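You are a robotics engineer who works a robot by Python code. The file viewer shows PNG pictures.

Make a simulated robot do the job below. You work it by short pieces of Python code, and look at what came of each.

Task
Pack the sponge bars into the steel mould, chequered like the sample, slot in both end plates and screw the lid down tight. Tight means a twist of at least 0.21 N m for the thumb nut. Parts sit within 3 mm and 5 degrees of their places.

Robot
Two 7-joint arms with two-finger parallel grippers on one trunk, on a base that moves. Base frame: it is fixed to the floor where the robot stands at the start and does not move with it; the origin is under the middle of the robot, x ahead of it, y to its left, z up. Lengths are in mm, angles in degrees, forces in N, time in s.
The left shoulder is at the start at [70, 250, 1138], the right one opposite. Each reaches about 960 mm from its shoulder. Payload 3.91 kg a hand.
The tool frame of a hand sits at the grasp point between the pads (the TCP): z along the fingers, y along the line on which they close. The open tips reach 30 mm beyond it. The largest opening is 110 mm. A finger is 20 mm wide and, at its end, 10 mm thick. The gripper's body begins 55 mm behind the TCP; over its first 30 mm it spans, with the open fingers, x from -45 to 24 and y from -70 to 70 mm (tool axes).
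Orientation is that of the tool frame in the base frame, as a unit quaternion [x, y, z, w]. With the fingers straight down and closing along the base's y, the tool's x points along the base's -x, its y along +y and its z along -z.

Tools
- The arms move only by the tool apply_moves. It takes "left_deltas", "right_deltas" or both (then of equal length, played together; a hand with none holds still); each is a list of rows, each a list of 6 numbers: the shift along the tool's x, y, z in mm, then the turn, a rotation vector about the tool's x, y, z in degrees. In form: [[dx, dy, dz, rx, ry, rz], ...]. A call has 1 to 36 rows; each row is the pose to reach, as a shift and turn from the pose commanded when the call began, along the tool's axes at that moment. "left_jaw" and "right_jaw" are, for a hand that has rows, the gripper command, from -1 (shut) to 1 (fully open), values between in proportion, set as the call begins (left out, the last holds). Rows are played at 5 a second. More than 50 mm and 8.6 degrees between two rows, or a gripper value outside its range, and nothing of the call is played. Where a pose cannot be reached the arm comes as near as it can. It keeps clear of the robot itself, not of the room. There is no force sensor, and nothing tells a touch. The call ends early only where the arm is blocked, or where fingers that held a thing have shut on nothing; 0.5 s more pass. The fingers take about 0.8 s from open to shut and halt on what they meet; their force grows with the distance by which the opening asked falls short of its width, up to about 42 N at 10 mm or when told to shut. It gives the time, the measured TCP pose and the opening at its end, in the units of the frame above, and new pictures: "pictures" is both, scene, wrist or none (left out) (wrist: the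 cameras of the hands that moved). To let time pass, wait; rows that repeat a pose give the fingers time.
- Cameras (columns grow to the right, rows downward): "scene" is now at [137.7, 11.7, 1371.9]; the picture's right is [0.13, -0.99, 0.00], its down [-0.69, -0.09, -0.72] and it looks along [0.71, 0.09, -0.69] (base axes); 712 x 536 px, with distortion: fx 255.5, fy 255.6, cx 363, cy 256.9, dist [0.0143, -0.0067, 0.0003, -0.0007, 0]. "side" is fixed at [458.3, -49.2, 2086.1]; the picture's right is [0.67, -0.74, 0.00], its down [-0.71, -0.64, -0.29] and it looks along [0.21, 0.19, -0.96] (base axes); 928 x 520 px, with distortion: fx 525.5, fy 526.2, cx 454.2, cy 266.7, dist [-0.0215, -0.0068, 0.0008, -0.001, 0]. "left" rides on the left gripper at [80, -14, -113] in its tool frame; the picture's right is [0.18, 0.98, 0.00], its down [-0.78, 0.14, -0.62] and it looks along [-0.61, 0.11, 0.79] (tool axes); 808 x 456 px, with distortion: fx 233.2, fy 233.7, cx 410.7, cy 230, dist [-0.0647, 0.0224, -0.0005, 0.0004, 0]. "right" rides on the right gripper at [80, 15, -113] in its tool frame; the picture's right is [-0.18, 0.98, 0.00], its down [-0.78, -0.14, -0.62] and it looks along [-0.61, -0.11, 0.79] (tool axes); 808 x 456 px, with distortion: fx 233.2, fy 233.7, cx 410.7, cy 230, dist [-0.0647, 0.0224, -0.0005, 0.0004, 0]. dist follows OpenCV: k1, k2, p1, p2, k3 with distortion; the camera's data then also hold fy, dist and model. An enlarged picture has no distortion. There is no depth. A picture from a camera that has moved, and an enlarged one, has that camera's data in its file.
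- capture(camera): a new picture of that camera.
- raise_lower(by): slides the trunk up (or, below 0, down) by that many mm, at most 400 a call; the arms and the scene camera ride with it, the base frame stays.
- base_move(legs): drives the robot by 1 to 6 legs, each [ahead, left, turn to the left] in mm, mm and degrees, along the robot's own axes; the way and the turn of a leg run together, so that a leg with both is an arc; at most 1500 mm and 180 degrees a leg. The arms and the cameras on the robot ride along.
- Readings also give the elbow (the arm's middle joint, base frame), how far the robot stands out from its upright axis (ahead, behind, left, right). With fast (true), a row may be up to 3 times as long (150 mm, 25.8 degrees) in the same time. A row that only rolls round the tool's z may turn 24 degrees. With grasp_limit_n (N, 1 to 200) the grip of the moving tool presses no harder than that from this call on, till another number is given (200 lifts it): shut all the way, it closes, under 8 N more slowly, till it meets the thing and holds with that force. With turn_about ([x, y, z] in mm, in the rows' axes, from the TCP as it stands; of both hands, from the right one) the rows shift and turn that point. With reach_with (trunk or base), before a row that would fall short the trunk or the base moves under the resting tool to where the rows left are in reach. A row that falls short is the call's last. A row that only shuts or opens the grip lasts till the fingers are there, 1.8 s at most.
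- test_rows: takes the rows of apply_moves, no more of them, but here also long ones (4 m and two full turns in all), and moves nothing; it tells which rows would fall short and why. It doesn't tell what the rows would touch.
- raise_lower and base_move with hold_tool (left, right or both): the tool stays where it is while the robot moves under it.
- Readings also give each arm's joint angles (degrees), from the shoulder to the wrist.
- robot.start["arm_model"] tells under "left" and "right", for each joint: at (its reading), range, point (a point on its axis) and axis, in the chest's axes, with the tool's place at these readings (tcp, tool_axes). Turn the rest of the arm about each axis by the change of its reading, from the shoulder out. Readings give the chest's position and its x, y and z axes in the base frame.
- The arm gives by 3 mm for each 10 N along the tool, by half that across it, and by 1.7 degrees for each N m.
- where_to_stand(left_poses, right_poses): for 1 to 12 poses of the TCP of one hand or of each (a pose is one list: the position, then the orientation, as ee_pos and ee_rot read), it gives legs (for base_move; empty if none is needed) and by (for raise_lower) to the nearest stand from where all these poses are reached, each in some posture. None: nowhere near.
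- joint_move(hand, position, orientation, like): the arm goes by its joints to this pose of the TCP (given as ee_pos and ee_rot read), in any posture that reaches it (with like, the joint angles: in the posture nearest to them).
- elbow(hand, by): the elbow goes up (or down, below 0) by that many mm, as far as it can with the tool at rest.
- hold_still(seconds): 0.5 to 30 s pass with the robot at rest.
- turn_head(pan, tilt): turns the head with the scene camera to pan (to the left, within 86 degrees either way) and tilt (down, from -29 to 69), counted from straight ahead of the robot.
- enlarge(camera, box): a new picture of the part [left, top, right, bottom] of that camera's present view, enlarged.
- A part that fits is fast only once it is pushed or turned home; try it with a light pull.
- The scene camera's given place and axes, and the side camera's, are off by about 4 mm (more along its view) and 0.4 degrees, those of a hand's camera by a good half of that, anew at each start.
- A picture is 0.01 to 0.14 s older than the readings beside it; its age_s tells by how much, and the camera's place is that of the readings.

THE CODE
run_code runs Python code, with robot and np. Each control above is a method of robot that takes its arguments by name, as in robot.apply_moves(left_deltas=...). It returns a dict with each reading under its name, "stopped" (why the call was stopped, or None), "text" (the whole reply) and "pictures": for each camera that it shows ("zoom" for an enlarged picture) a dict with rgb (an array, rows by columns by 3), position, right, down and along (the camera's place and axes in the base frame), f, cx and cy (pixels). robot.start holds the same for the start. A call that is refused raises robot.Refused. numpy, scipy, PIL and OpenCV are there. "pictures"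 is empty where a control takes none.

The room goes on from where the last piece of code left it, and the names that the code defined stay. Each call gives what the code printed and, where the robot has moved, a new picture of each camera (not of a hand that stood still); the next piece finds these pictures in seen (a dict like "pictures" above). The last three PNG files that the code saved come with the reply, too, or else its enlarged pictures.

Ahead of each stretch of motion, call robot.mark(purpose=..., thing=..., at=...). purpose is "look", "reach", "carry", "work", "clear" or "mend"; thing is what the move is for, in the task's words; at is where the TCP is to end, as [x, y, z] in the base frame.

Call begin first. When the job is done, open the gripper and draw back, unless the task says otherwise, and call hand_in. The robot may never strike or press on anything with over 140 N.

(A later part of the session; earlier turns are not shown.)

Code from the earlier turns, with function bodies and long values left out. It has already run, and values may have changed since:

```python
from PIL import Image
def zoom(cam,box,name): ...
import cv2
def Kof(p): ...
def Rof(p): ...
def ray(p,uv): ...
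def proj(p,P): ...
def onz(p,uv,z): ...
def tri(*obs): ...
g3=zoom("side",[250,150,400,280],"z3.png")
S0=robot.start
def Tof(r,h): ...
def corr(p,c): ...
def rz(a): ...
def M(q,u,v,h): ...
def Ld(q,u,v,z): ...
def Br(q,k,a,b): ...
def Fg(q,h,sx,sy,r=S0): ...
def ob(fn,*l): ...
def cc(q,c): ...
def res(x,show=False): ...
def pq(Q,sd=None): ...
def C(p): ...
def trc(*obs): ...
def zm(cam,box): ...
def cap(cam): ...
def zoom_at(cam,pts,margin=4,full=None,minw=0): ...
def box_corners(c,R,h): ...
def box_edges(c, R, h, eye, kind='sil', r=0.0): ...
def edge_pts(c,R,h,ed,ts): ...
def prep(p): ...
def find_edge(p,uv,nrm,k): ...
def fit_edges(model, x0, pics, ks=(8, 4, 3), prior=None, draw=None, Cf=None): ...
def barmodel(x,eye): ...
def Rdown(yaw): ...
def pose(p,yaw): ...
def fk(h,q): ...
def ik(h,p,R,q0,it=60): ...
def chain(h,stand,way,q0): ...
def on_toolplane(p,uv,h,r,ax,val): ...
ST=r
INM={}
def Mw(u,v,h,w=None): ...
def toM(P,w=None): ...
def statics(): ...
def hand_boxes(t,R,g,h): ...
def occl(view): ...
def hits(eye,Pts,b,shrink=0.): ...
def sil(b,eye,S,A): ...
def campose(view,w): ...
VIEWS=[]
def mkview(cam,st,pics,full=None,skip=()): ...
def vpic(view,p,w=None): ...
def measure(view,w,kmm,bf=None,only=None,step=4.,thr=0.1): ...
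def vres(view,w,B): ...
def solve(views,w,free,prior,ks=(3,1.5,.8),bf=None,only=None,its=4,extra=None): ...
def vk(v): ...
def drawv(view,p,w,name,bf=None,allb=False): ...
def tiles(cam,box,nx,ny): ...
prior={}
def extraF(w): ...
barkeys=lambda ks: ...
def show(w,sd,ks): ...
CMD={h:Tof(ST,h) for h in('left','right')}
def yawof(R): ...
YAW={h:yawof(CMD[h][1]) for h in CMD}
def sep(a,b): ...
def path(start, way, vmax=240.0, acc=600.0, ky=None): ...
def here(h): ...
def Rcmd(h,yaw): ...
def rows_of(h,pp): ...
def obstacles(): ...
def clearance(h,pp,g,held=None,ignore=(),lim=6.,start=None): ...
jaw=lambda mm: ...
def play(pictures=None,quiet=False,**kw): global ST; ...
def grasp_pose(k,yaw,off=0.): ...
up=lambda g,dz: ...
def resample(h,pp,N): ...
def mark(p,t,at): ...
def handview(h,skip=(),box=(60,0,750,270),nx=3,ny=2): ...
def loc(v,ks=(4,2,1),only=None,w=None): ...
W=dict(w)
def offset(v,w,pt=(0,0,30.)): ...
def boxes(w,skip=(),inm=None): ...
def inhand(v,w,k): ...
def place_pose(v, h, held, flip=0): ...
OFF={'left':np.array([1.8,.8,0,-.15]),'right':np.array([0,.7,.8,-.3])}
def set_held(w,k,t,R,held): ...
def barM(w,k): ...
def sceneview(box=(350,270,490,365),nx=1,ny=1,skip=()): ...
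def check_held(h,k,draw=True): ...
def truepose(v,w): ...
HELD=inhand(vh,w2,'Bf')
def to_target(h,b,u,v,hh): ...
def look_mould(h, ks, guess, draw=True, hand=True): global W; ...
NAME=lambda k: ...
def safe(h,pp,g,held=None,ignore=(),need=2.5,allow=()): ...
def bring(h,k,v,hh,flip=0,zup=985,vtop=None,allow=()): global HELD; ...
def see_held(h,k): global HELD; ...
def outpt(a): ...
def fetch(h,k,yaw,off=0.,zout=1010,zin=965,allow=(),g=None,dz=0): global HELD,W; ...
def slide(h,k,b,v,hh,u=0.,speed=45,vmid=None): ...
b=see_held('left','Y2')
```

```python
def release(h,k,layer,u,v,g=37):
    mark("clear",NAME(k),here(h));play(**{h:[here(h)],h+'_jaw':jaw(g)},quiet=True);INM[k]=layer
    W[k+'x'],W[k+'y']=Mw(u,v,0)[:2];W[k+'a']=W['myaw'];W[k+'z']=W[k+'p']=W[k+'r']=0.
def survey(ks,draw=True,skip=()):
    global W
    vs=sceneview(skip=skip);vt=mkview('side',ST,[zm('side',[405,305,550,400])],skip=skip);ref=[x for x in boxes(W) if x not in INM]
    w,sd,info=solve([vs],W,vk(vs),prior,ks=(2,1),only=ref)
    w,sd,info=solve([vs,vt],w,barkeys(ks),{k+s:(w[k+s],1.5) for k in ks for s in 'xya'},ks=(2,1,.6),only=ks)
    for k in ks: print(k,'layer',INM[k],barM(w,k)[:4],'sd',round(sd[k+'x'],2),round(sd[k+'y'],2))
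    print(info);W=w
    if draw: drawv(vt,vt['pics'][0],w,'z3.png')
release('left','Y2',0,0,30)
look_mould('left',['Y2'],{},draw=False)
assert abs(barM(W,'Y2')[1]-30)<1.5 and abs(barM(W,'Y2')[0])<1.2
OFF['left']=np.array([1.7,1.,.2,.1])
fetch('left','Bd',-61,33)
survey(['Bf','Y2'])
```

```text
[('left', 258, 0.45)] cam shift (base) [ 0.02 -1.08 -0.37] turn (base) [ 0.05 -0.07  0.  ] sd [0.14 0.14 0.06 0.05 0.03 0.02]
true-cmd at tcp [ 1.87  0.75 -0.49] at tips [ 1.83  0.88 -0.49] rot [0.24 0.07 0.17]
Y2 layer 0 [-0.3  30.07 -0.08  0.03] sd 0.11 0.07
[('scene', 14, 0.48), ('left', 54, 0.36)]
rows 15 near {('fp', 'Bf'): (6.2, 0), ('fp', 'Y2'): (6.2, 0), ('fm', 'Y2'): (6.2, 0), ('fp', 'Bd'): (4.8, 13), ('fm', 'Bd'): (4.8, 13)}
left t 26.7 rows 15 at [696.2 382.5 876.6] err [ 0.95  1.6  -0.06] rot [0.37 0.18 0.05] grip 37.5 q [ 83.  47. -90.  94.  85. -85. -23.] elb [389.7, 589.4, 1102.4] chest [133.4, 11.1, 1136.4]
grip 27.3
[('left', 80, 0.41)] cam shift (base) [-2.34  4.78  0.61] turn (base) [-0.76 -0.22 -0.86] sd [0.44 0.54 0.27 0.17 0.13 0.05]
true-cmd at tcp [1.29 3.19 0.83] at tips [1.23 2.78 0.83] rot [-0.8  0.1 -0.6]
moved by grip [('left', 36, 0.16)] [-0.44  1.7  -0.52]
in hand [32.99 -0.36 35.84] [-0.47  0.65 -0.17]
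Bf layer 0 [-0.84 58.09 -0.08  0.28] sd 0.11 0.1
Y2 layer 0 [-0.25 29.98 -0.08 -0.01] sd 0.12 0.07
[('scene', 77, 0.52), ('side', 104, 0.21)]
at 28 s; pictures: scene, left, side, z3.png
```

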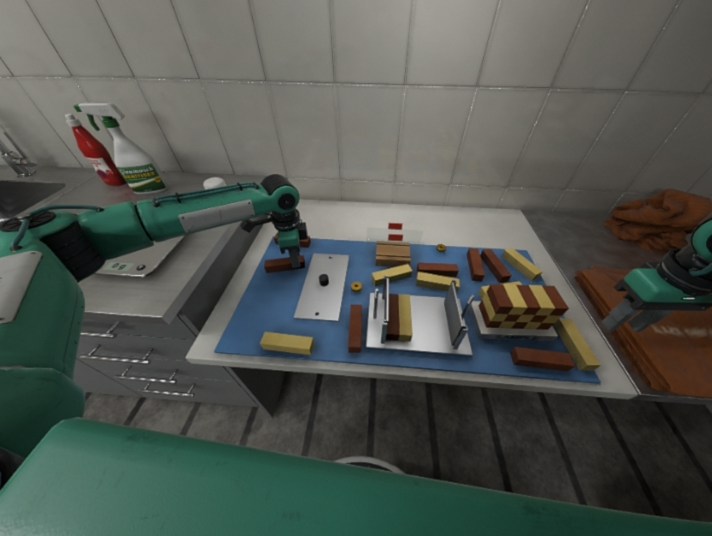

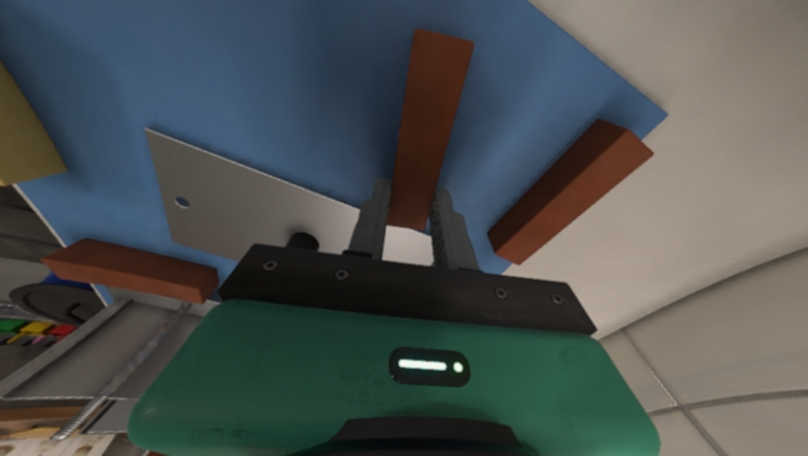

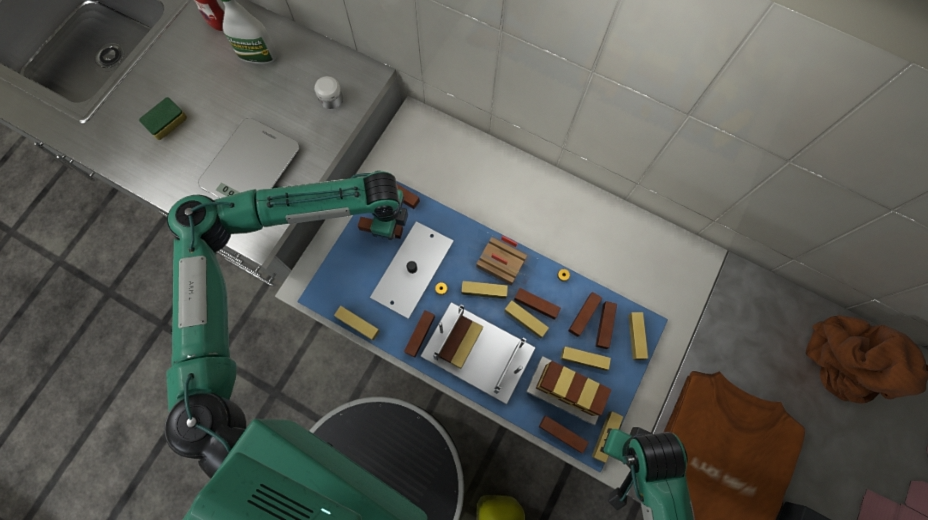

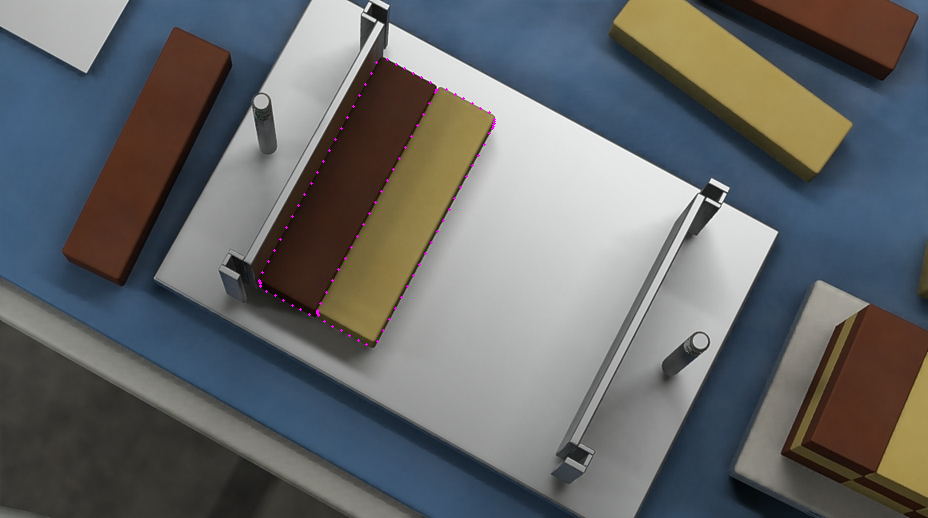

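```python
b=bring('left','Bd',-32,14,vtop=-28)
assert abs(b[0])<4 and abs(b[1]+32)<3 and abs(b[2]-14)<3
slide('left','Bd',b,-35.5,.3)
release('left','Bd',0,0,-35.5)
look_mould('left',['Bd'],{},draw=False)
fetch('left','Y1',-79,0)
survey(['Bf','Y2','Bd'])
```

```text
rows 17 near {('held', 'table'): (2.8, 0)}
left t 32.4 rows 17 at [650.7  -2.4 903.5] err [ 0.85  0.68 -1.42] rot [0.21 0.14 0.01] grip 27.2 q [ 88.   5. -93.  92.  88. -87.  90.] elb [546.7, 352.3, 1118.6] chest [133.3, 10.4, 1133.4]
[('left', 324, 0.64)] cam shift (base) [-0.97 -1.59  0.98] turn (base) [ 0.11 -0.01  0.01] sd [0.11 0.18 0.08 0.06 0.03 0.03]
true-cmd at tcp [ 1.56  1.2  -1.36] at tips [ 1.42  1.31 -1.36] rot [0.22 0.26 0.25]
by grasp [ -0.22 -31.69  12.56   0.16   0.     0.  ]
held bar u,v,h,yaw,pitch,roll [  0.03 -31.7   12.33   0.06  -0.12   0.21] [('scene', 46, 0.49), ('left', 45, 0.25)]
in hand [32.74 -0.37 36.07] [ 0.06 -0.32 -0.08]
[('left', 149, 0.34)] cam shift (base) [ 0.07 -0.57  0.98] turn (base) [0.02 0.15 0.05] sd [0.13 0.24 0.09 0.08 0.03 0.04]
true-cmd at tcp [ 1.71  2.49 -0.37] at tips [ 1.47  2.6  -0.37] rot [0.22 0.45 0.28]
Bd layer 0 [  0.44 -34.01  -0.08   0.08] sd 0.09 0.05
[('scene', 51, 0.17), ('left', 61, 0.22)]
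rows 18 near {('fp', 'Bd'): (3.4, 0), ('fm', 'Bd'): (5.5, 0), ('fm2', 'wallR'): (3.5, 0), ('body', 'studR'): (4.5, 0), ('fp', 'Y1'): (4.8, 17), ('fm', 'Y1'): (4.8, 17)}
left t 38.5 rows 18 at [467.6 282.2 877.3] err [0.55 0.94 0.64] rot [0.15 0.18 0.26] grip 37.4 q [ 79.  56. -92. 137.  78. -87.  -7.] elb [334.5, 625.4, 1092.2] chest [131.8, 11.3, 1138.4]
grip 27.3
[('left', 32, 0.2)] cam shift (base) [ 0.72  0.93 -0.49] turn (base) [ 0.05 -0.01 -0.15] sd [1.22 2.06 4.58 0.64 0.76 0.26]
true-cmd at tcp [ 5.   -1.58  1.46] at tips [ 4.74 -1.49  1.46] rot [0.17 0.49 0.37]
moved by grip [('left', 44, 0.29)] [ 2.55 -0.88  0.47]
in hand [ 1.64 -0.12 36.85] [-0.45 -0.26 -0.21]
Bf layer 0 [-0.85 58.09 -0.08  0.3 ] sd 0.11 0.1
Y2 layer 0 [-0.25 29.98 -0.08 -0.01] sd 0.12 0.07
Bd layer 0 [  0.41 -34.11  -0.08  -0.02] sd 0.11 0.06
[('scene', 141, 0.5), ('side', 168, 0.17)]
at 40 s; pictures: scene, left, side, z2.png, z1.png, z3.png
```

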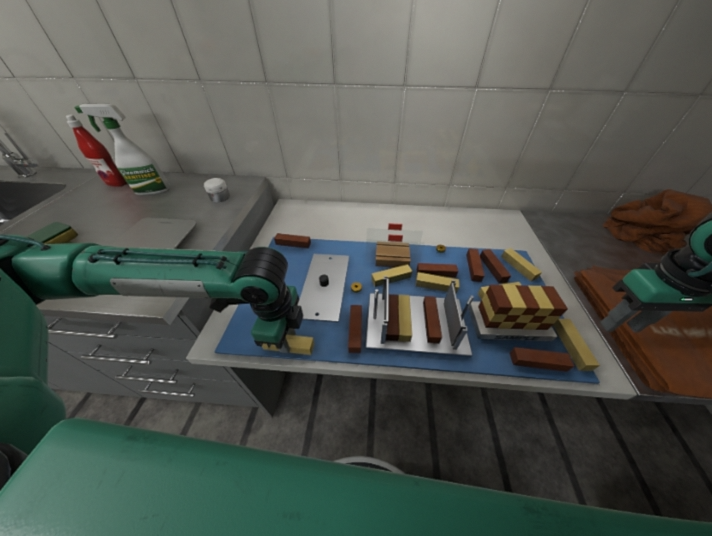

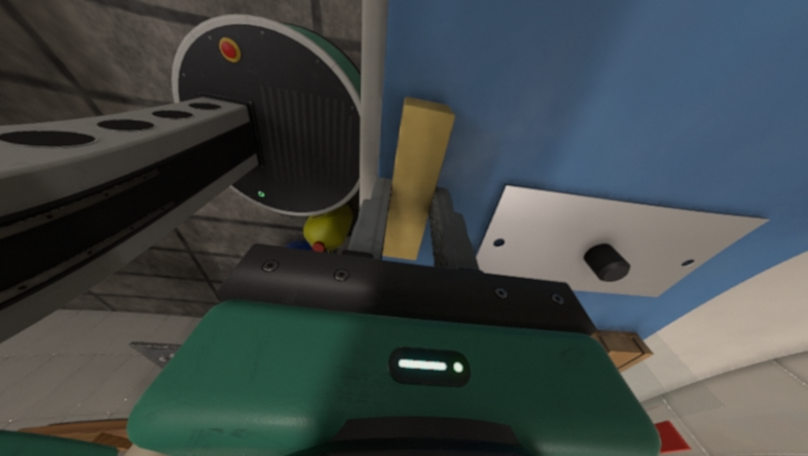

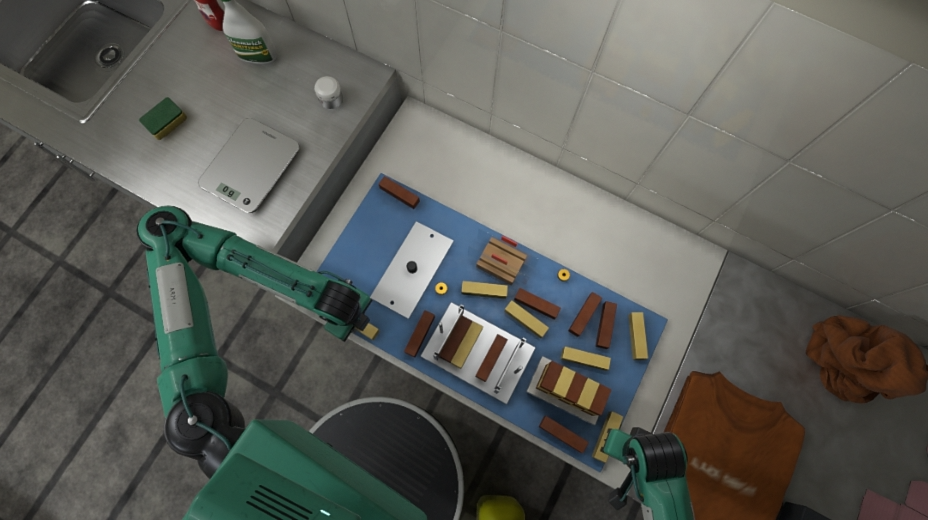

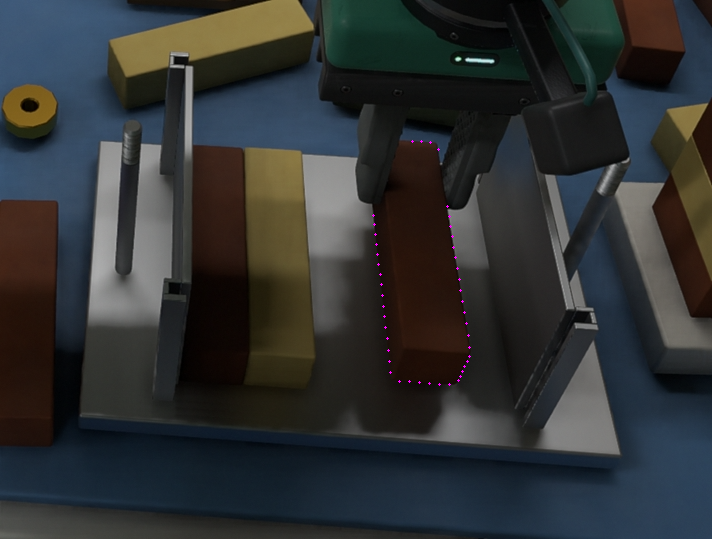

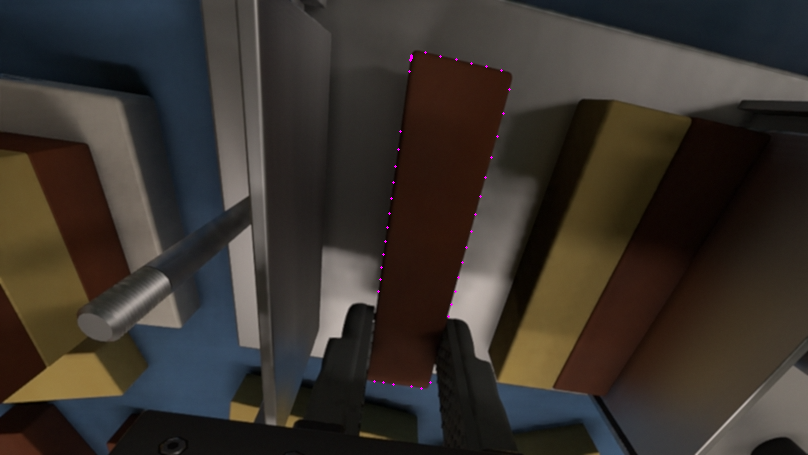

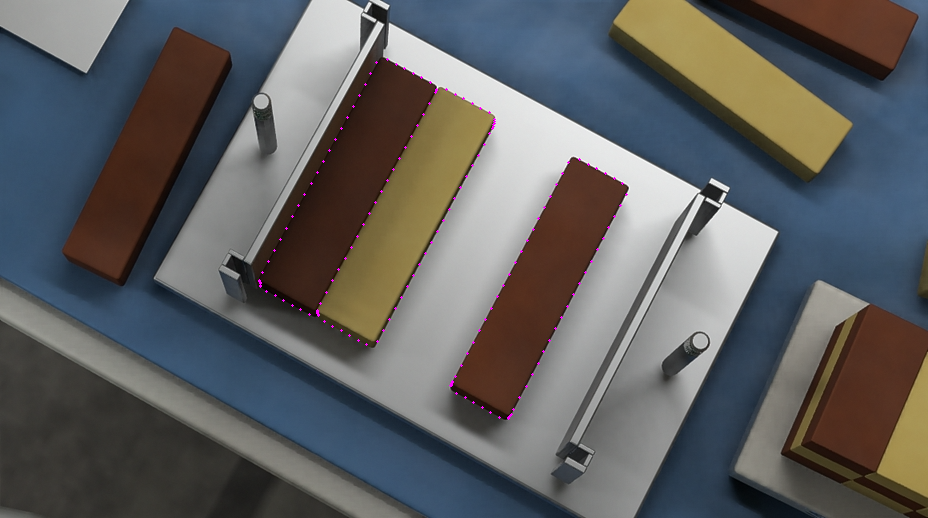

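```python
def loc(v,ks=(4,2,1),only=None,w=None):
    pr={k:(0,1.3 if i<3 else .12) for i,k in enumerate(vk(v))}
    w,sd,info=solve([v],w or W,vk(v),pr,ks=ks,only=only)
    d=np.array([w[k] for k in vk(v)]);print(info,'cam shift',v['R'].T@d[:3],'turn',-v['R'].T@d[3:]);return w
v=[x for x in VIEWS if x['cam']=='left'][-1];k='Y1'
w=loc(v,ks=(3,1.5,.8),only=[x for x in boxes(W) if x!=k]);offset(v,w)
w,sd,info=solve([v],w,barkeys([k]),{k+s:(W[k+s],2) for s in 'xya'},ks=(3,1.5,.8),only=[k]);HELD=inhand(v,w,k)
OFF['left']=np.array([1.8,1.1,0,.15])
b=bring('left','Y1',-2,12)
assert abs(b[0])<3 and abs(b[1]+2)<3 and abs(b[2]-12)<3
slide('left','Y1',b,-30,9,vmid=-5)
W['Bdx'],W['Bdy']=Mw(.4,-58,0)[:2]
b=see_held('left','Y1')
```

```text
[('left', 32, 0.32)] cam shift [ 0.57  0.58 -0.42] turn [ 0.02  0.   -0.04]
true-cmd at tcp [ 4.98 -1.91  1.55] at tips [ 4.71 -1.84  1.56] rot [0.14 0.5  0.48]
in hand [ 1.64 -0.09 36.95] [-0.47 -0.23 -0.23]
rows 19 near {('held', 'table'): (1.9, 0), ('held', 'studL'): (6.6, 8), ('held', 'Bd'): (4.1, 18), ('held', 'Y2'): (3.9, 17), ('fp', 'Y2'): (5.1, 18), ('fm', 'Bd'): (5.1, 18)}
left t 44.0 rows 19 at [612.5  19.2 903.3] err [ 0.1   0.53 -0.92] rot [-0.11 -0.01  0.  ] grip 27.3 q [ 90.   9. -96. 101.  88. -84.  95.] elb [536.1, 381.7, 1130.5] chest [133.6, 9.3, 1137.2]
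[('left', 348, 0.55)] cam shift [ 0.13 -0.87  0.73] turn [ 0.11 -0.07  0.02]
true-cmd at tcp [ 1.66  1.22 -0.71] at tips [ 1.65  1.26 -0.71] rot [0.06 0.03 0.34]
by grasp [-0.11 -1.81 11.29  0.19  0.    0.  ]
held bar u,v,h,yaw,pitch,roll [-0.11 -1.95 11.52 -0.19 -0.07  0.16] [('scene', 30, 0.13), ('left', 25, 0.09)]
in hand [ 1.63 -0.23 36.71] [-0.1  -0.08  0.15]
[('left', 341, 0.66)] cam shift [-1.13 -0.92  0.58] turn [ 0.12 -0.02  0.01]
true-cmd at tcp [ 2.29  1.45 -0.56] at tips [ 2.22  1.48 -0.56] rot [0.05 0.13 0.15]
by grasp [  0.6  -29.91   9.15  -0.18   0.     0.  ]
held bar u,v,h,yaw,pitch,roll [  0.77 -29.9    8.59  -0.15   0.04   0.13] [('scene', 33, 0.19), ('left', 33, 0.2)]
in hand [ 1.46 -0.22 37.27] [-0.05 -0.07  0.11]
at 45 s; pictures: scene, left, side, z2.png, z1.png
```

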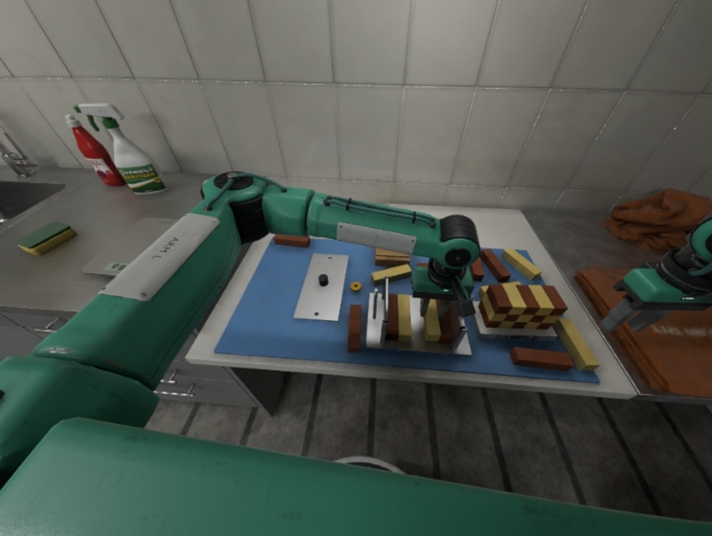

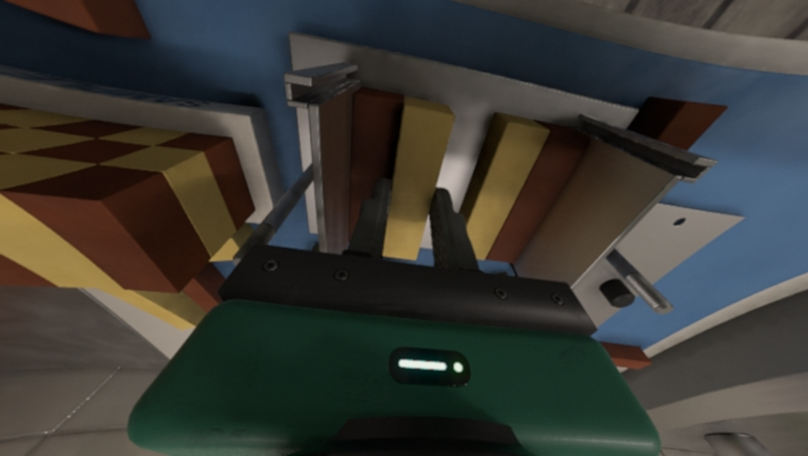

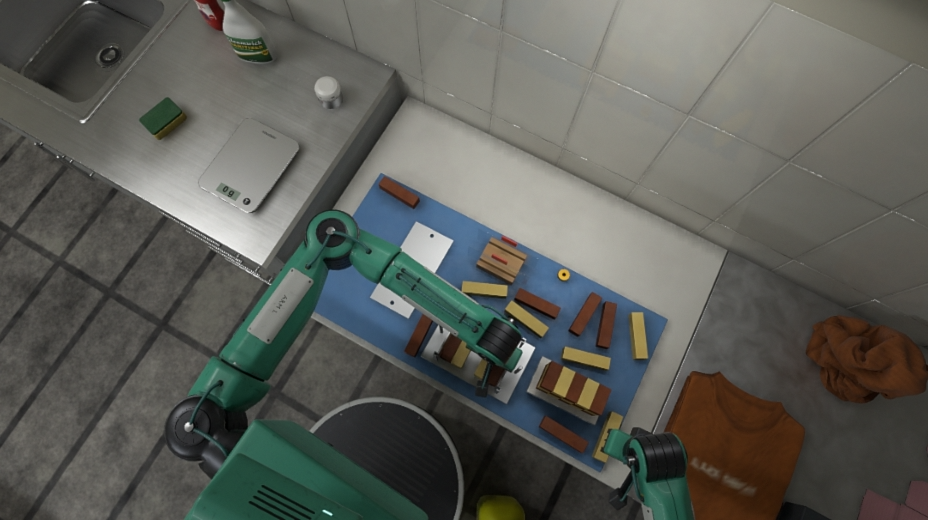

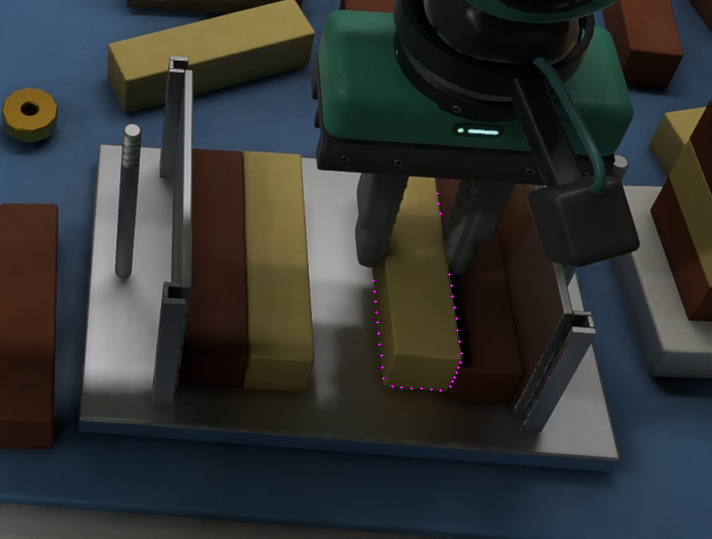

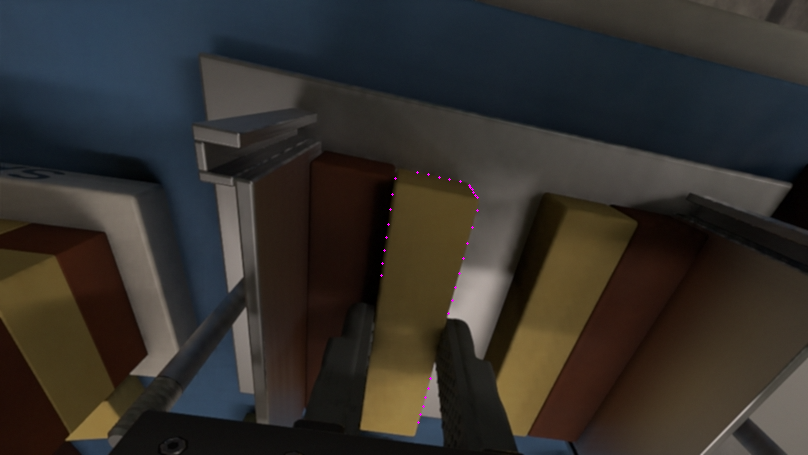

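```python
release('left','Y1',0,.7,-30)
look_mould('left',['Y1'],{},draw=False)
fetch('left','Be',99,0)
survey(['Bf','Y2','Bd','Y1'])
assert abs(barM(W,'Y1')[1]+30)<1
b=bring('left','Be',0,34,zup=995)
```

```text
[('left', 219, 0.52)] cam shift [-1.21 -0.66  0.88] turn [ 0.1  -0.04 -0.01]
true-cmd at tcp [ 2.13  1.51 -0.22] at tips [ 2.03  1.55 -0.22] rot [0.07 0.18 0.12]
Y1 layer 0 [  0.69 -29.58  -0.08  -0.06] sd 0.11 0.07
[('scene', 40, 0.48), ('left', 47, 0.64)]
rows 17 near {('fp', 'Y1'): (6.3, 0), ('fm', 'Bd'): (6.3, 0), ('fm', 'Y1'): (6.3, 0), ('fp', 'Be'): (4.8, 15), ('fm', 'Be'): (4.8, 15)}
left t 49.4 rows 17 at [782.7 442.2 877.4] err [2.2  0.45 0.54] rot [ 0.05  0.41 -0.07] grip 37.5 q [ 87.  39. -95.  71.  90. -82. 120.] elb [431.0, 557.2, 1120.4] chest [132.6, 11.2, 1139.5]
grip 27.2
[('left', 16, 0.11)] cam shift [ 2.13 -0.4  -0.71] turn [-0.01 -0.05  0.02]
true-cmd at tcp [ 2.54 -0.19 -1.49] at tips [ 2.55 -0.08 -1.49] rot [ 0.21 -0.02  0.09]
moved by grip [('left', 36, 0.37)] [ 1.34 -0.16 -0.4 ]
in hand [-0.91 -0.73 34.1 ] [-0.05  0.21  0.33]
Bf layer 0 [-0.84 58.08 -0.08  0.29] sd 0.11 0.1
Y2 layer 0 [-0.22 29.98 -0.08 -0.01] sd 0.12 0.07
Bd layer 0 [  0.76 -58.    -0.08  -0.03] sd 0.12 0.09
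Y1 layer 0 [  0.63 -29.63  -0.08  -0.25] sd 0.12 0.06
[('scene', 160, 0.49), ('side', 232, 0.48)]
rows 18 near {('held', 'table'): (5.0, 0), ('held', 'Y1'): (6.0, 17), ('held', 'Y2'): (6.0, 17)}
left t 54.8 rows 18 at [610.8  20.7 923.9] err [1.48 0.04 0.52] rot [ 0.35 -0.07 -0.21] grip 27.2 q [ 91.  10. -94. 102.  90. -86.  96.] elb [535.8, 383.5, 1142.1] chest [134.0, 9.1, 1137.3]
[('left', 390, 0.88)] cam shift [-0.7  -0.26  1.  ] turn [ 0.06 -0.03 -0.09]
true-cmd at tcp [1.87 0.31 0.15] at tips [1.86 0.44 0.15] rot [ 0.24  0.01 -0.08]
by grasp [-0.09 -0.65 34.14 -0.23  0.    0.  ]
held bar u,v,h,yaw,pitch,roll [ 0.08 -0.29 32.77 -0.21 -0.25  0.24] [('scene', 32, 0.5), ('left', 33, 0.31)]
in hand [-1.07 -0.38 35.48] [-0.01 -0.21  0.32]
at 55 s; pictures: scene, left, side, z3.png, z2.png, z1.png
```

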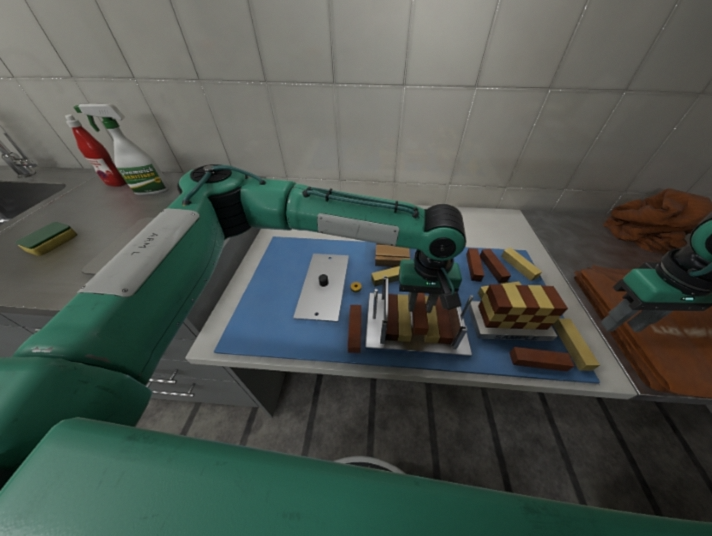

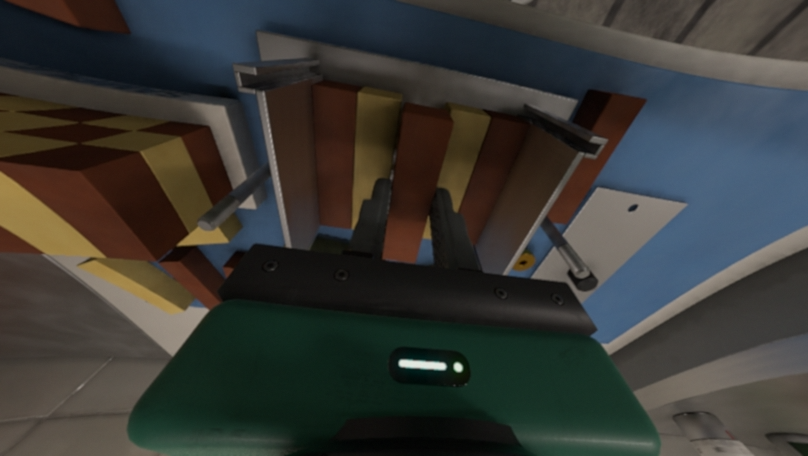

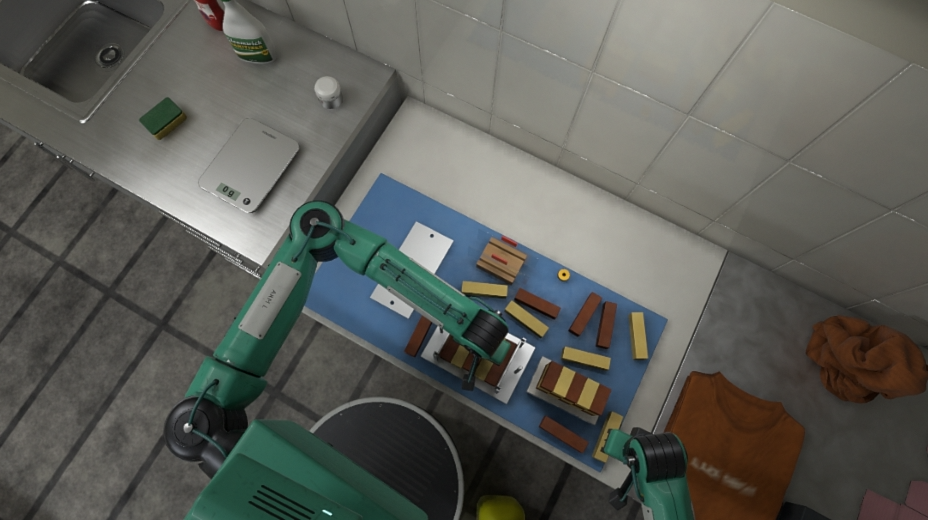

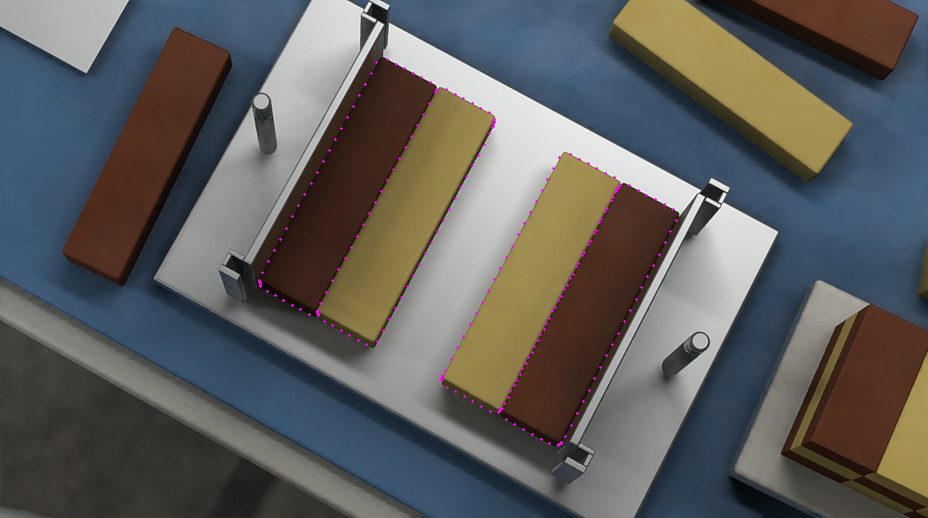

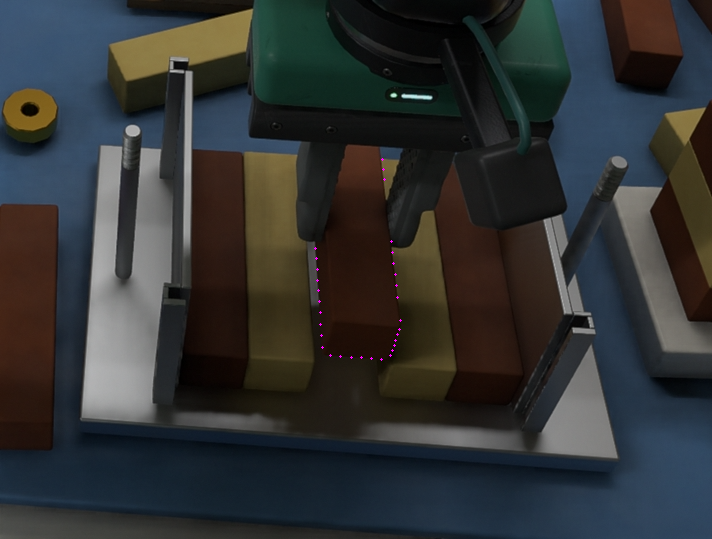

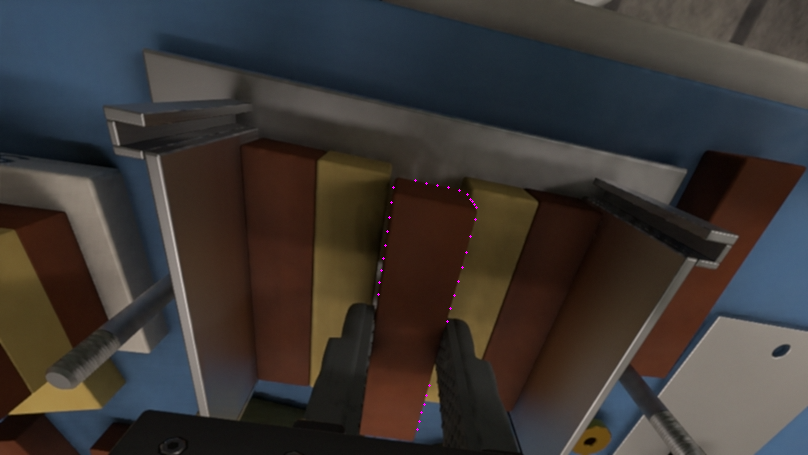

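```python
low=lambda layer:28*layer+44-HELD[0][2]+1.2
slide('left','Be',b,.15,low(0),speed=60)
release('left','Be',0,0,0)
look_mould('left',['Be'],{},draw=True)
for yaw in (-54,126):
  for o in (-40,-30,-20,-10,10,20,30,40):
    g=grasp_pose('Yd',yaw,o);print(yaw,o,clearance('left',[g],38,start=up(g,60),ignore=['Yd'],lim=14))
```

```text
[('left', 206, 0.61)] cam shift [-0.06 -1.67  1.64] turn [-0.16 -0.1   0.39]
true-cmd at tcp [ 2.67 -0.63  2.57] at tips [ 2.56 -0.6   2.57] rot [0.05 0.21 0.59]
Be layer 0 [ 0.87 -0.64 -0.08  0.46] sd 0.12 0.09
[('scene', 8, 1.47), ('left', 50, 0.75)]
-54 -40 {('body', 'P1tab'): (1.2, 0), ('body', 'wallL'): (8.9, 0), ('body', 'choBL'): (8.6, 0), ('body', 'chiBL'): (8.6, 0), ('body', 'P1'): (12.3, 0)}
-54 -30 {('body', 'P1tab'): (-7.7, 0), ('body', 'wallL'): (8.9, 0), ('body', 'choBL'): (8.6, 0), ('body', 'chiBL'): (8.6, 0), ('body', 'P1'): (12.3, 0)}
-54 -20 {('body', 'P1tab'): (-7.7, 0), ('body', 'wallL'): (8.9, 0), ('body', 'choBL'): (8.6, 0), ('body', 'chiBL'): (8.6, 0), ('body', 'P1'): (12.3, 0)}
-54 -10 {('body', 'P1tab'): (-7.7, 0), ('fp2', 'rack'): (13.6, 0), ('body', 'wallL'): (12.0, 0), ('body', 'choBL'): (10.4, 0), ('body', 'P1'): (12.3, 0)}
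-54 10 {('fp', 'rack'): (8.9, 0), ('body', 'P1tab'): (-7.7, 0), ('fp2', 'rack'): (13.6, 0), ('body', 'P1'): (12.3, 0)}
-54 20 {('fp2', 'P1'): (13.7, 0), ('fp2', 'P1tab'): (13.2, 0), ('fp', 'rack'): (5.0, 0), ('body', 'P1tab'): (-7.7, 0), ('fp2', 'rack'): (13.6, 0), ('body', 'P1'): (12.3, 0)}
-54 30 {('fp2', 'P1'): (9.8, 0), ('fp2', 'P1tab'): (9.3, 0), ('fp', 'rack'): (1.1, 0), ('body', 'P1tab'): (-7.7, 0), ('fp2', 'rack'): (13.6, 0), ('body', 'P1'): (12.3, 0), ('body', 'P2'): (13.0, 0)}
-54 40 {('fp', 'P1'): (10.7, 0), ('fp2', 'P1'): (5.9, 0), ('fp2', 'P1tab'): (9.0, 0), ('fp', 'rack'): (-2.8, 0), ('fm', 'Ya'): (10.7, 0), ('body', 'P1tab'): (-7.7, 0), ('fp2', 'rack'): (13.6, 0), ('body', 'P1'): (12.3, 0), ('body', 'P2'): (12.3, 0)}
126 -40 {('fm', 'P1'): (10.7, 0), ('fm2', 'P1'): (5.9, 0), ('fm2', 'P1tab'): (9.0, 0), ('fp', 'Ya'): (10.7, 0), ('fm', 'rack'): (-2.8, 0), ('body', 'P1tab'): (-7.7, 0), ('fm2', 'rack'): (13.6, 0), ('body', 'P1'): (12.3, 0)}
126 -30 {('fm2', 'P1'): (9.8, 0), ('fm2', 'P1tab'): (9.3, 0), ('fm', 'rack'): (1.1, 0), ('body', 'P1tab'): (-7.7, 0), ('fm2', 'rack'): (13.6, 0), ('body', 'P1'): (12.3, 0)}
126 -20 {('fm2', 'P1'): (13.7, 0), ('fm2', 'P1tab'): (13.2, 0), ('fm', 'rack'): (5.0, 0), ('body', 'P1tab'): (-7.7, 0), ('fm2', 'rack'): (13.6, 0), ('body', 'P1'): (12.3, 0)}
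126 -10 {('fm', 'rack'): (8.9, 0), ('body', 'P1tab'): (-7.7, 0), ('fm2', 'rack'): (13.6, 0), ('body', 'wallL'): (11.0, 0), ('body', 'choBL'): (9.4, 0), ('body', 'P1'): (12.3, 0)}
126 10 {('body', 'P1tab'): (-7.7, 0), ('fm2', 'rack'): (13.6, 0), ('body', 'wallL'): (8.9, 0), ('body', 'choBL'): (8.6, 0), ('body', 'chiBL'): (8.6, 0), ('body', 'P1'): (12.3, 0)}
126 20 {('body', 'P1tab'): (2.2, 0), ('body', 'wallL'): (8.9, 0), ('body', 'choBL'): (8.6, 0), ('body', 'chiBL'): (8.6, 0), ('body', 'P1'): (12.3, 0)}
126 30 {('body', 'P1tab'): (12.2, 0), ('body', 'wallL'): (8.9, 0), ('body', 'choBL'): (8.6, 0), ('body', 'chiBL'): (8.6, 0), ('body', 'P1'): (12.3, 0)}
126 40 {('body', 'wallL'): (8.9, 0), ('body', 'choBL'): (8.6, 0), ('body', 'chiBL'): (8.6, 0), ('body', 'P1'): (12.3, 0)}
at 56 s; pictures: scene, left, side, z2.png, z1.png
```

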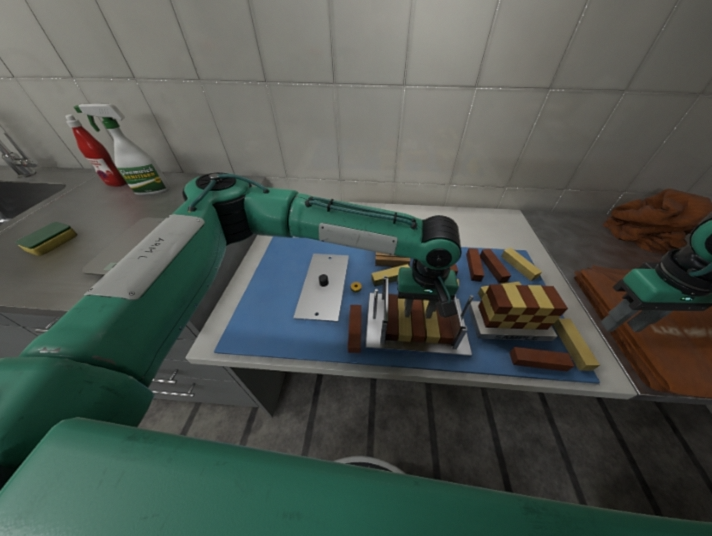

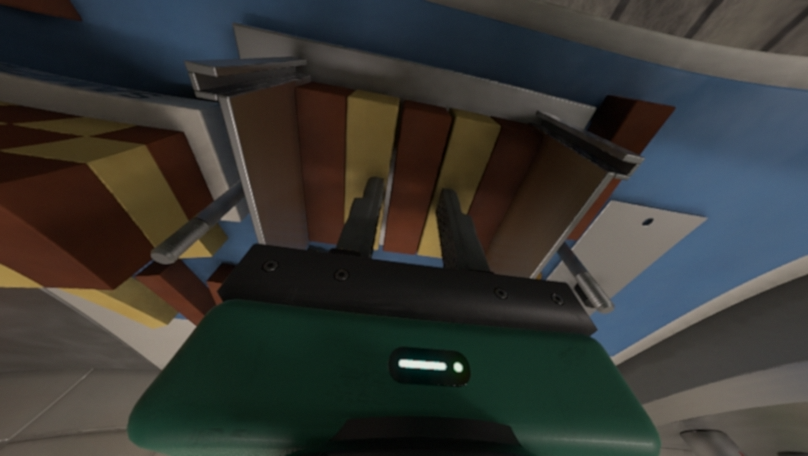

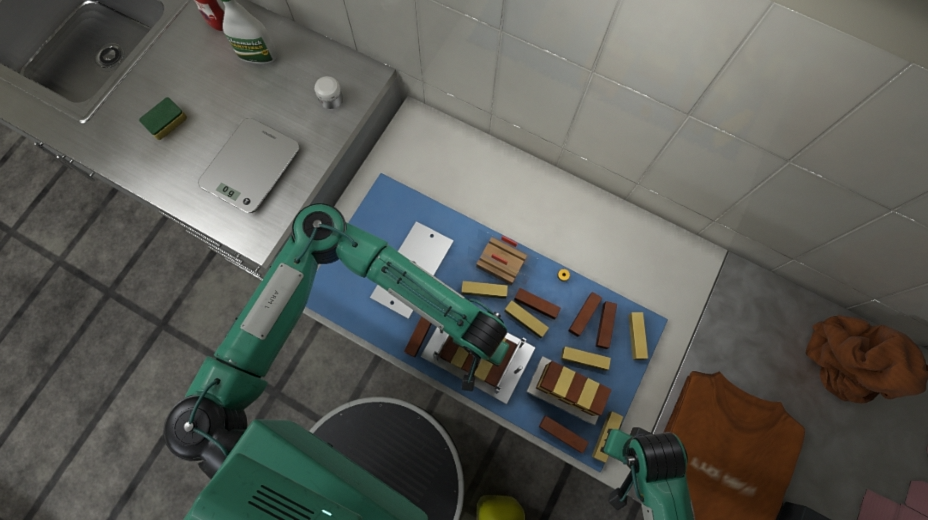

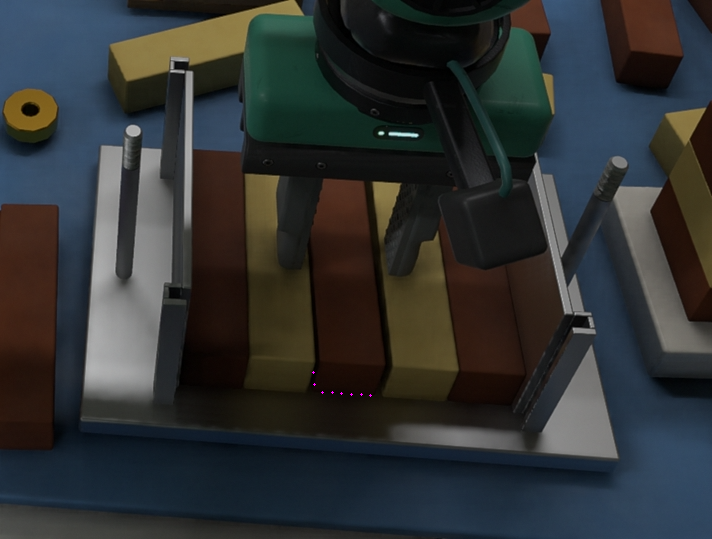

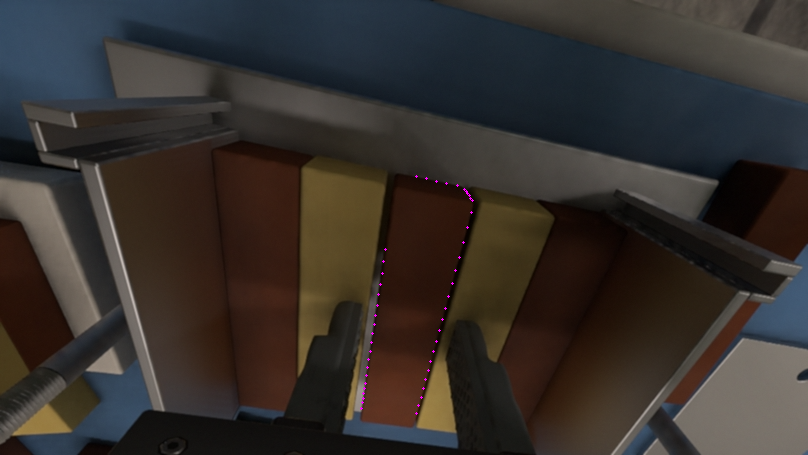

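```python
def wire(p,B,name,Cf=None,col=(255,0,255)):
    q=(Cf or C)(p);im=p['rgb'].copy()
    for b in B:
        X=box_corners(*b[:3]);uv=proj(q,X)
        for i in range(8):
            for j in(1,2,4):
                if i&j==0 and np.abs(uv[[i,i|j]]).max()<5000: cv2.line(im,tuple(int(round(x)) for x in uv[i]),tuple(int(round(x)) for x in uv[i|j]),col,1)
    Image.fromarray(im).save(name)
t,R=Tof(ST,'left');hb=hand_boxes(t,R,37,'left')
pa=zoom_at('side',box_corners(*hb['body']),margin=15);wire(pa,[hb['body']],'z1.png')
t0_,R0_=Tof(S0,'left');wire(g3,[hand_boxes(t0_,R0_,110,'left')['body']],'z2.png')
pb=zm('right',[560,60,808,330]);wire(pb,[hb['body']],'z3.png')
for uv in ((573,233),(558,203),(525,172),(552,256)): print([on_toolplane(g3,uv,'left',S0,0,x) for x in (-45,-24)])
```

```text
[array([-45.  , -14.43, -57.02]), array([ -24.  ,  -68.02, -177.57])]
[array([-45.  , -13.81, -89.64]), array([ -24.  ,  -67.48, -205.74])]
[array([-45.  ,   5.79, -93.68]), array([ -24.  ,  -50.56, -209.22])]
[array([-45.  ,  25.04,  34.06]), array([-24.  , -33.94, -98.93])]
at 56 s; pictures: z1.png, z2.png, z3.png
```

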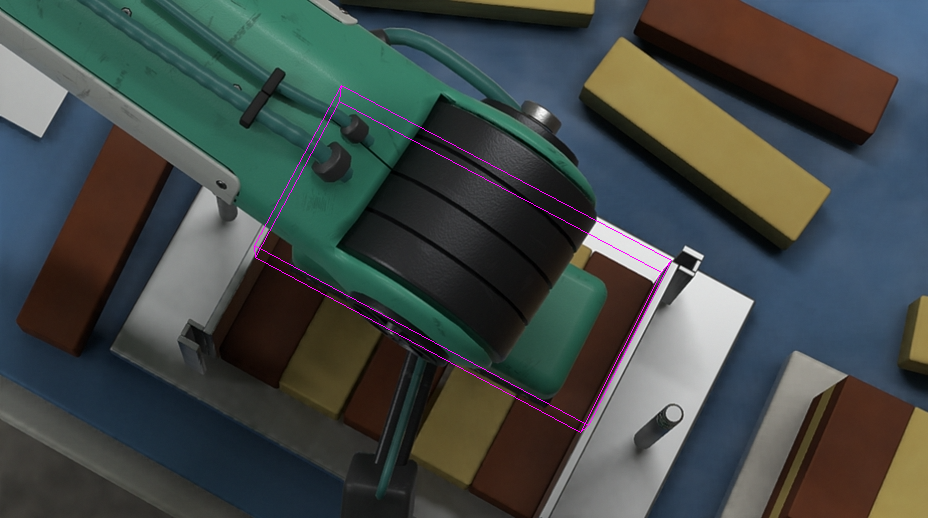

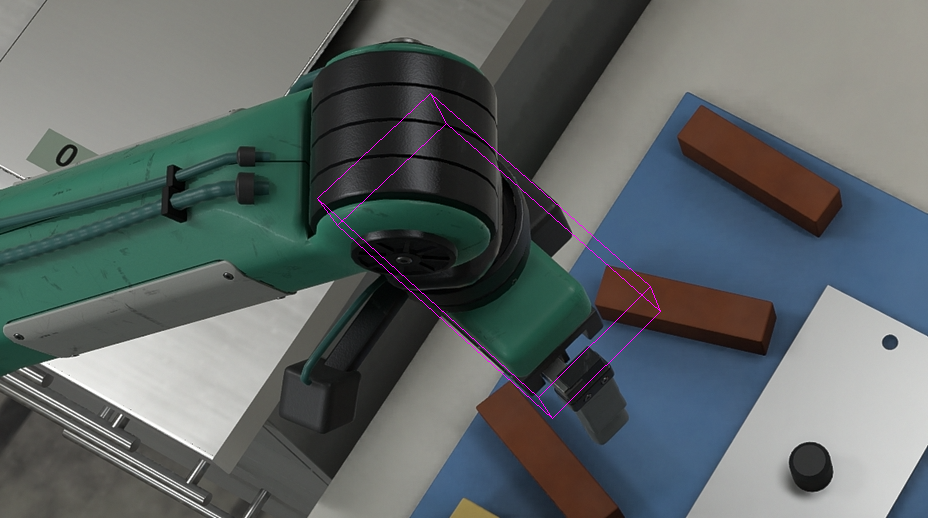

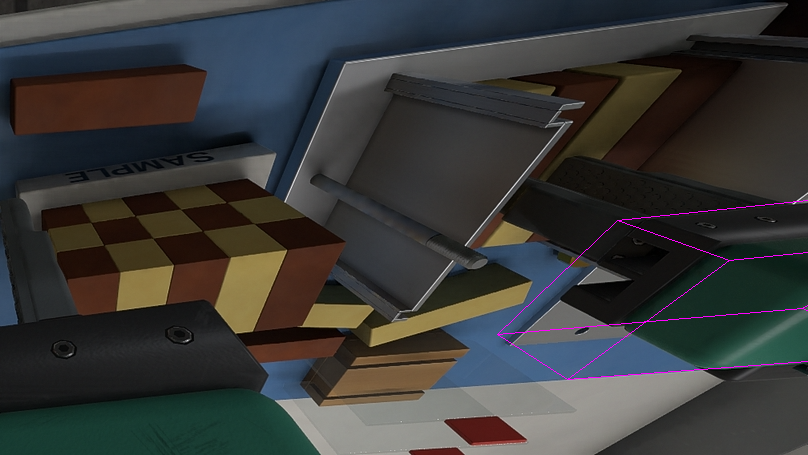

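```python
def hand_boxes(t,R,g,h):
    L={'fp':([0,g/2+5,17.5],[10,5,12.5]),'fm':([0,-g/2-5,17.5],[10,5,12.5]),'fp2':([0,g/2+7.5,-25],[10.5,7.5,30]),'fm2':([0,-g/2-7.5,-25],[10.5,7.5,30]),
       'body':([0,0,-80],[24,58,26]),'rear':([-34,0,-76],[11,20,21]),'body2':([0,0,-122],[42,42,18]),'cam':([88,-15 if h=='left' else 15,-124],[26,22,26])}
    return {k:(t+R@np.array(c,float),R,np.array(hh,float)) for k,(c,hh) in L.items()}
for o in (-38,-33,-28):
    g=grasp_pose('Yd',-54,o);print(o,clearance('left',[g],38,start=up(g,60),ignore=['Yd'],lim=14))
fetch('left','Yd',-54,-35,zout=1000,zin=985)
survey(['Bf','Y2','Bd','Y1','Be'])
b=bring('left','Yd',33,28+12,vtop=28,zup=1015)
assert abs(b[0])<4 and abs(b[1]-33)<3 and abs(b[2]-40)<3
```

```text
-38 {('body', 'wallL'): (11.1, 0), ('body', 'choBL'): (7.6, 0), ('body', 'chiBL'): (8.2, 0), ('body', 'P1'): (11.3, 0)}
-33 {('body', 'wallL'): (11.1, 0), ('body', 'choBL'): (7.6, 0), ('body', 'chiBL'): (8.2, 0), ('body', 'P1'): (11.3, 0)}
-28 {('body', 'P1tab'): (10.2, 0), ('body', 'wallL'): (11.1, 0), ('body', 'choBL'): (7.6, 0), ('body', 'chiBL'): (9.1, 0), ('body', 'P1'): (11.3, 0)}
rows 15 near {('fp', 'Be'): (6.5, 0), ('fp', 'Y2'): (4.9, 0), ('fm', 'Be'): (4.9, 0), ('fm', 'Y1'): (4.9, 0), ('fp', 'Yd'): (4.7, 13), ('fm', 'Yd'): (4.7, 13), ('body', 'choBL'): (7.6, 14)}
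left t 59.7 rows 15 at [713.7 135.2 874.7] err [ 1.24 -1.22 -2.16] rot [-0.05  0.15 -0.09] grip 37.6 q [ 85.  20. -94.  90.  86. -84.   7.] elb [513.1, 451.3, 1104.3] chest [134.2, 9.5, 1137.4]
grip 27.6
[('left', 159, 0.89)] cam shift [-1.44 -0.12  0.12] turn [ 0.12 -0.07 -0.1 ]
true-cmd at tcp [ 2.42  0.   -1.71] at tips [ 2.2   0.12 -1.71] rot [0.23 0.42 0.11]
moved by grip [('left', 26, 0.14)] [-0.53 -0.49 -0.18]
in hand [-34.09  -0.42  33.62] [-0.2  -0.43  0.13]
Bf layer 0 [-0.83 58.04 -0.08  0.33] sd 0.11 0.11
Y2 layer 0 [-0.2  29.93 -0.08 -0.  ] sd 0.13 0.09
Bd layer 0 [  0.8  -58.38  -0.08   0.16] sd 0.12 0.09
Y1 layer 0 [  0.64 -30.18  -0.08   0.01] sd 0.12 0.08
Be layer 0 [ 0.59  0.88 -0.08  0.47] sd 0.12 0.08
[('scene', 178, 0.43), ('side', 257, 0.6)]
rows 16 near {('held', 'table'): (5.1, 0)}
left t 64.5 rows 16 at [571.   43.7 927.3] err [ 1.45 -1.1  -1.6 ] rot [0.09 0.24 0.1 ] grip 27.6 q [ 92.  14. -95. 111.  90. -85. 100.] elb [528.4, 411.2, 1153.5] chest [134.0, 9.2, 1137.1]
[('left', 358, 0.5)] cam shift [-0.53 -0.93  0.75] turn [ 0.07  0.03 -0.  ]
true-cmd at tcp [ 2.8   0.26 -0.8 ] at tips [ 2.67  0.31 -0.8 ] rot [0.11 0.24 0.22]
by grasp [ 0.65 32.08 39.07  0.07  0.    0.  ]
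held bar u,v,h,yaw,pitch,roll [ 0.71 32.12 38.87 -0.05 -0.24  0.06] [('scene', 18, 0.16), ('left', 18, 0.15)]
in hand [-34.15  -0.38  33.82] [ 0.1  -0.45  0.25]
at 65 s; pictures: scene, left, side, z3.png, z2.png, z1.png
```

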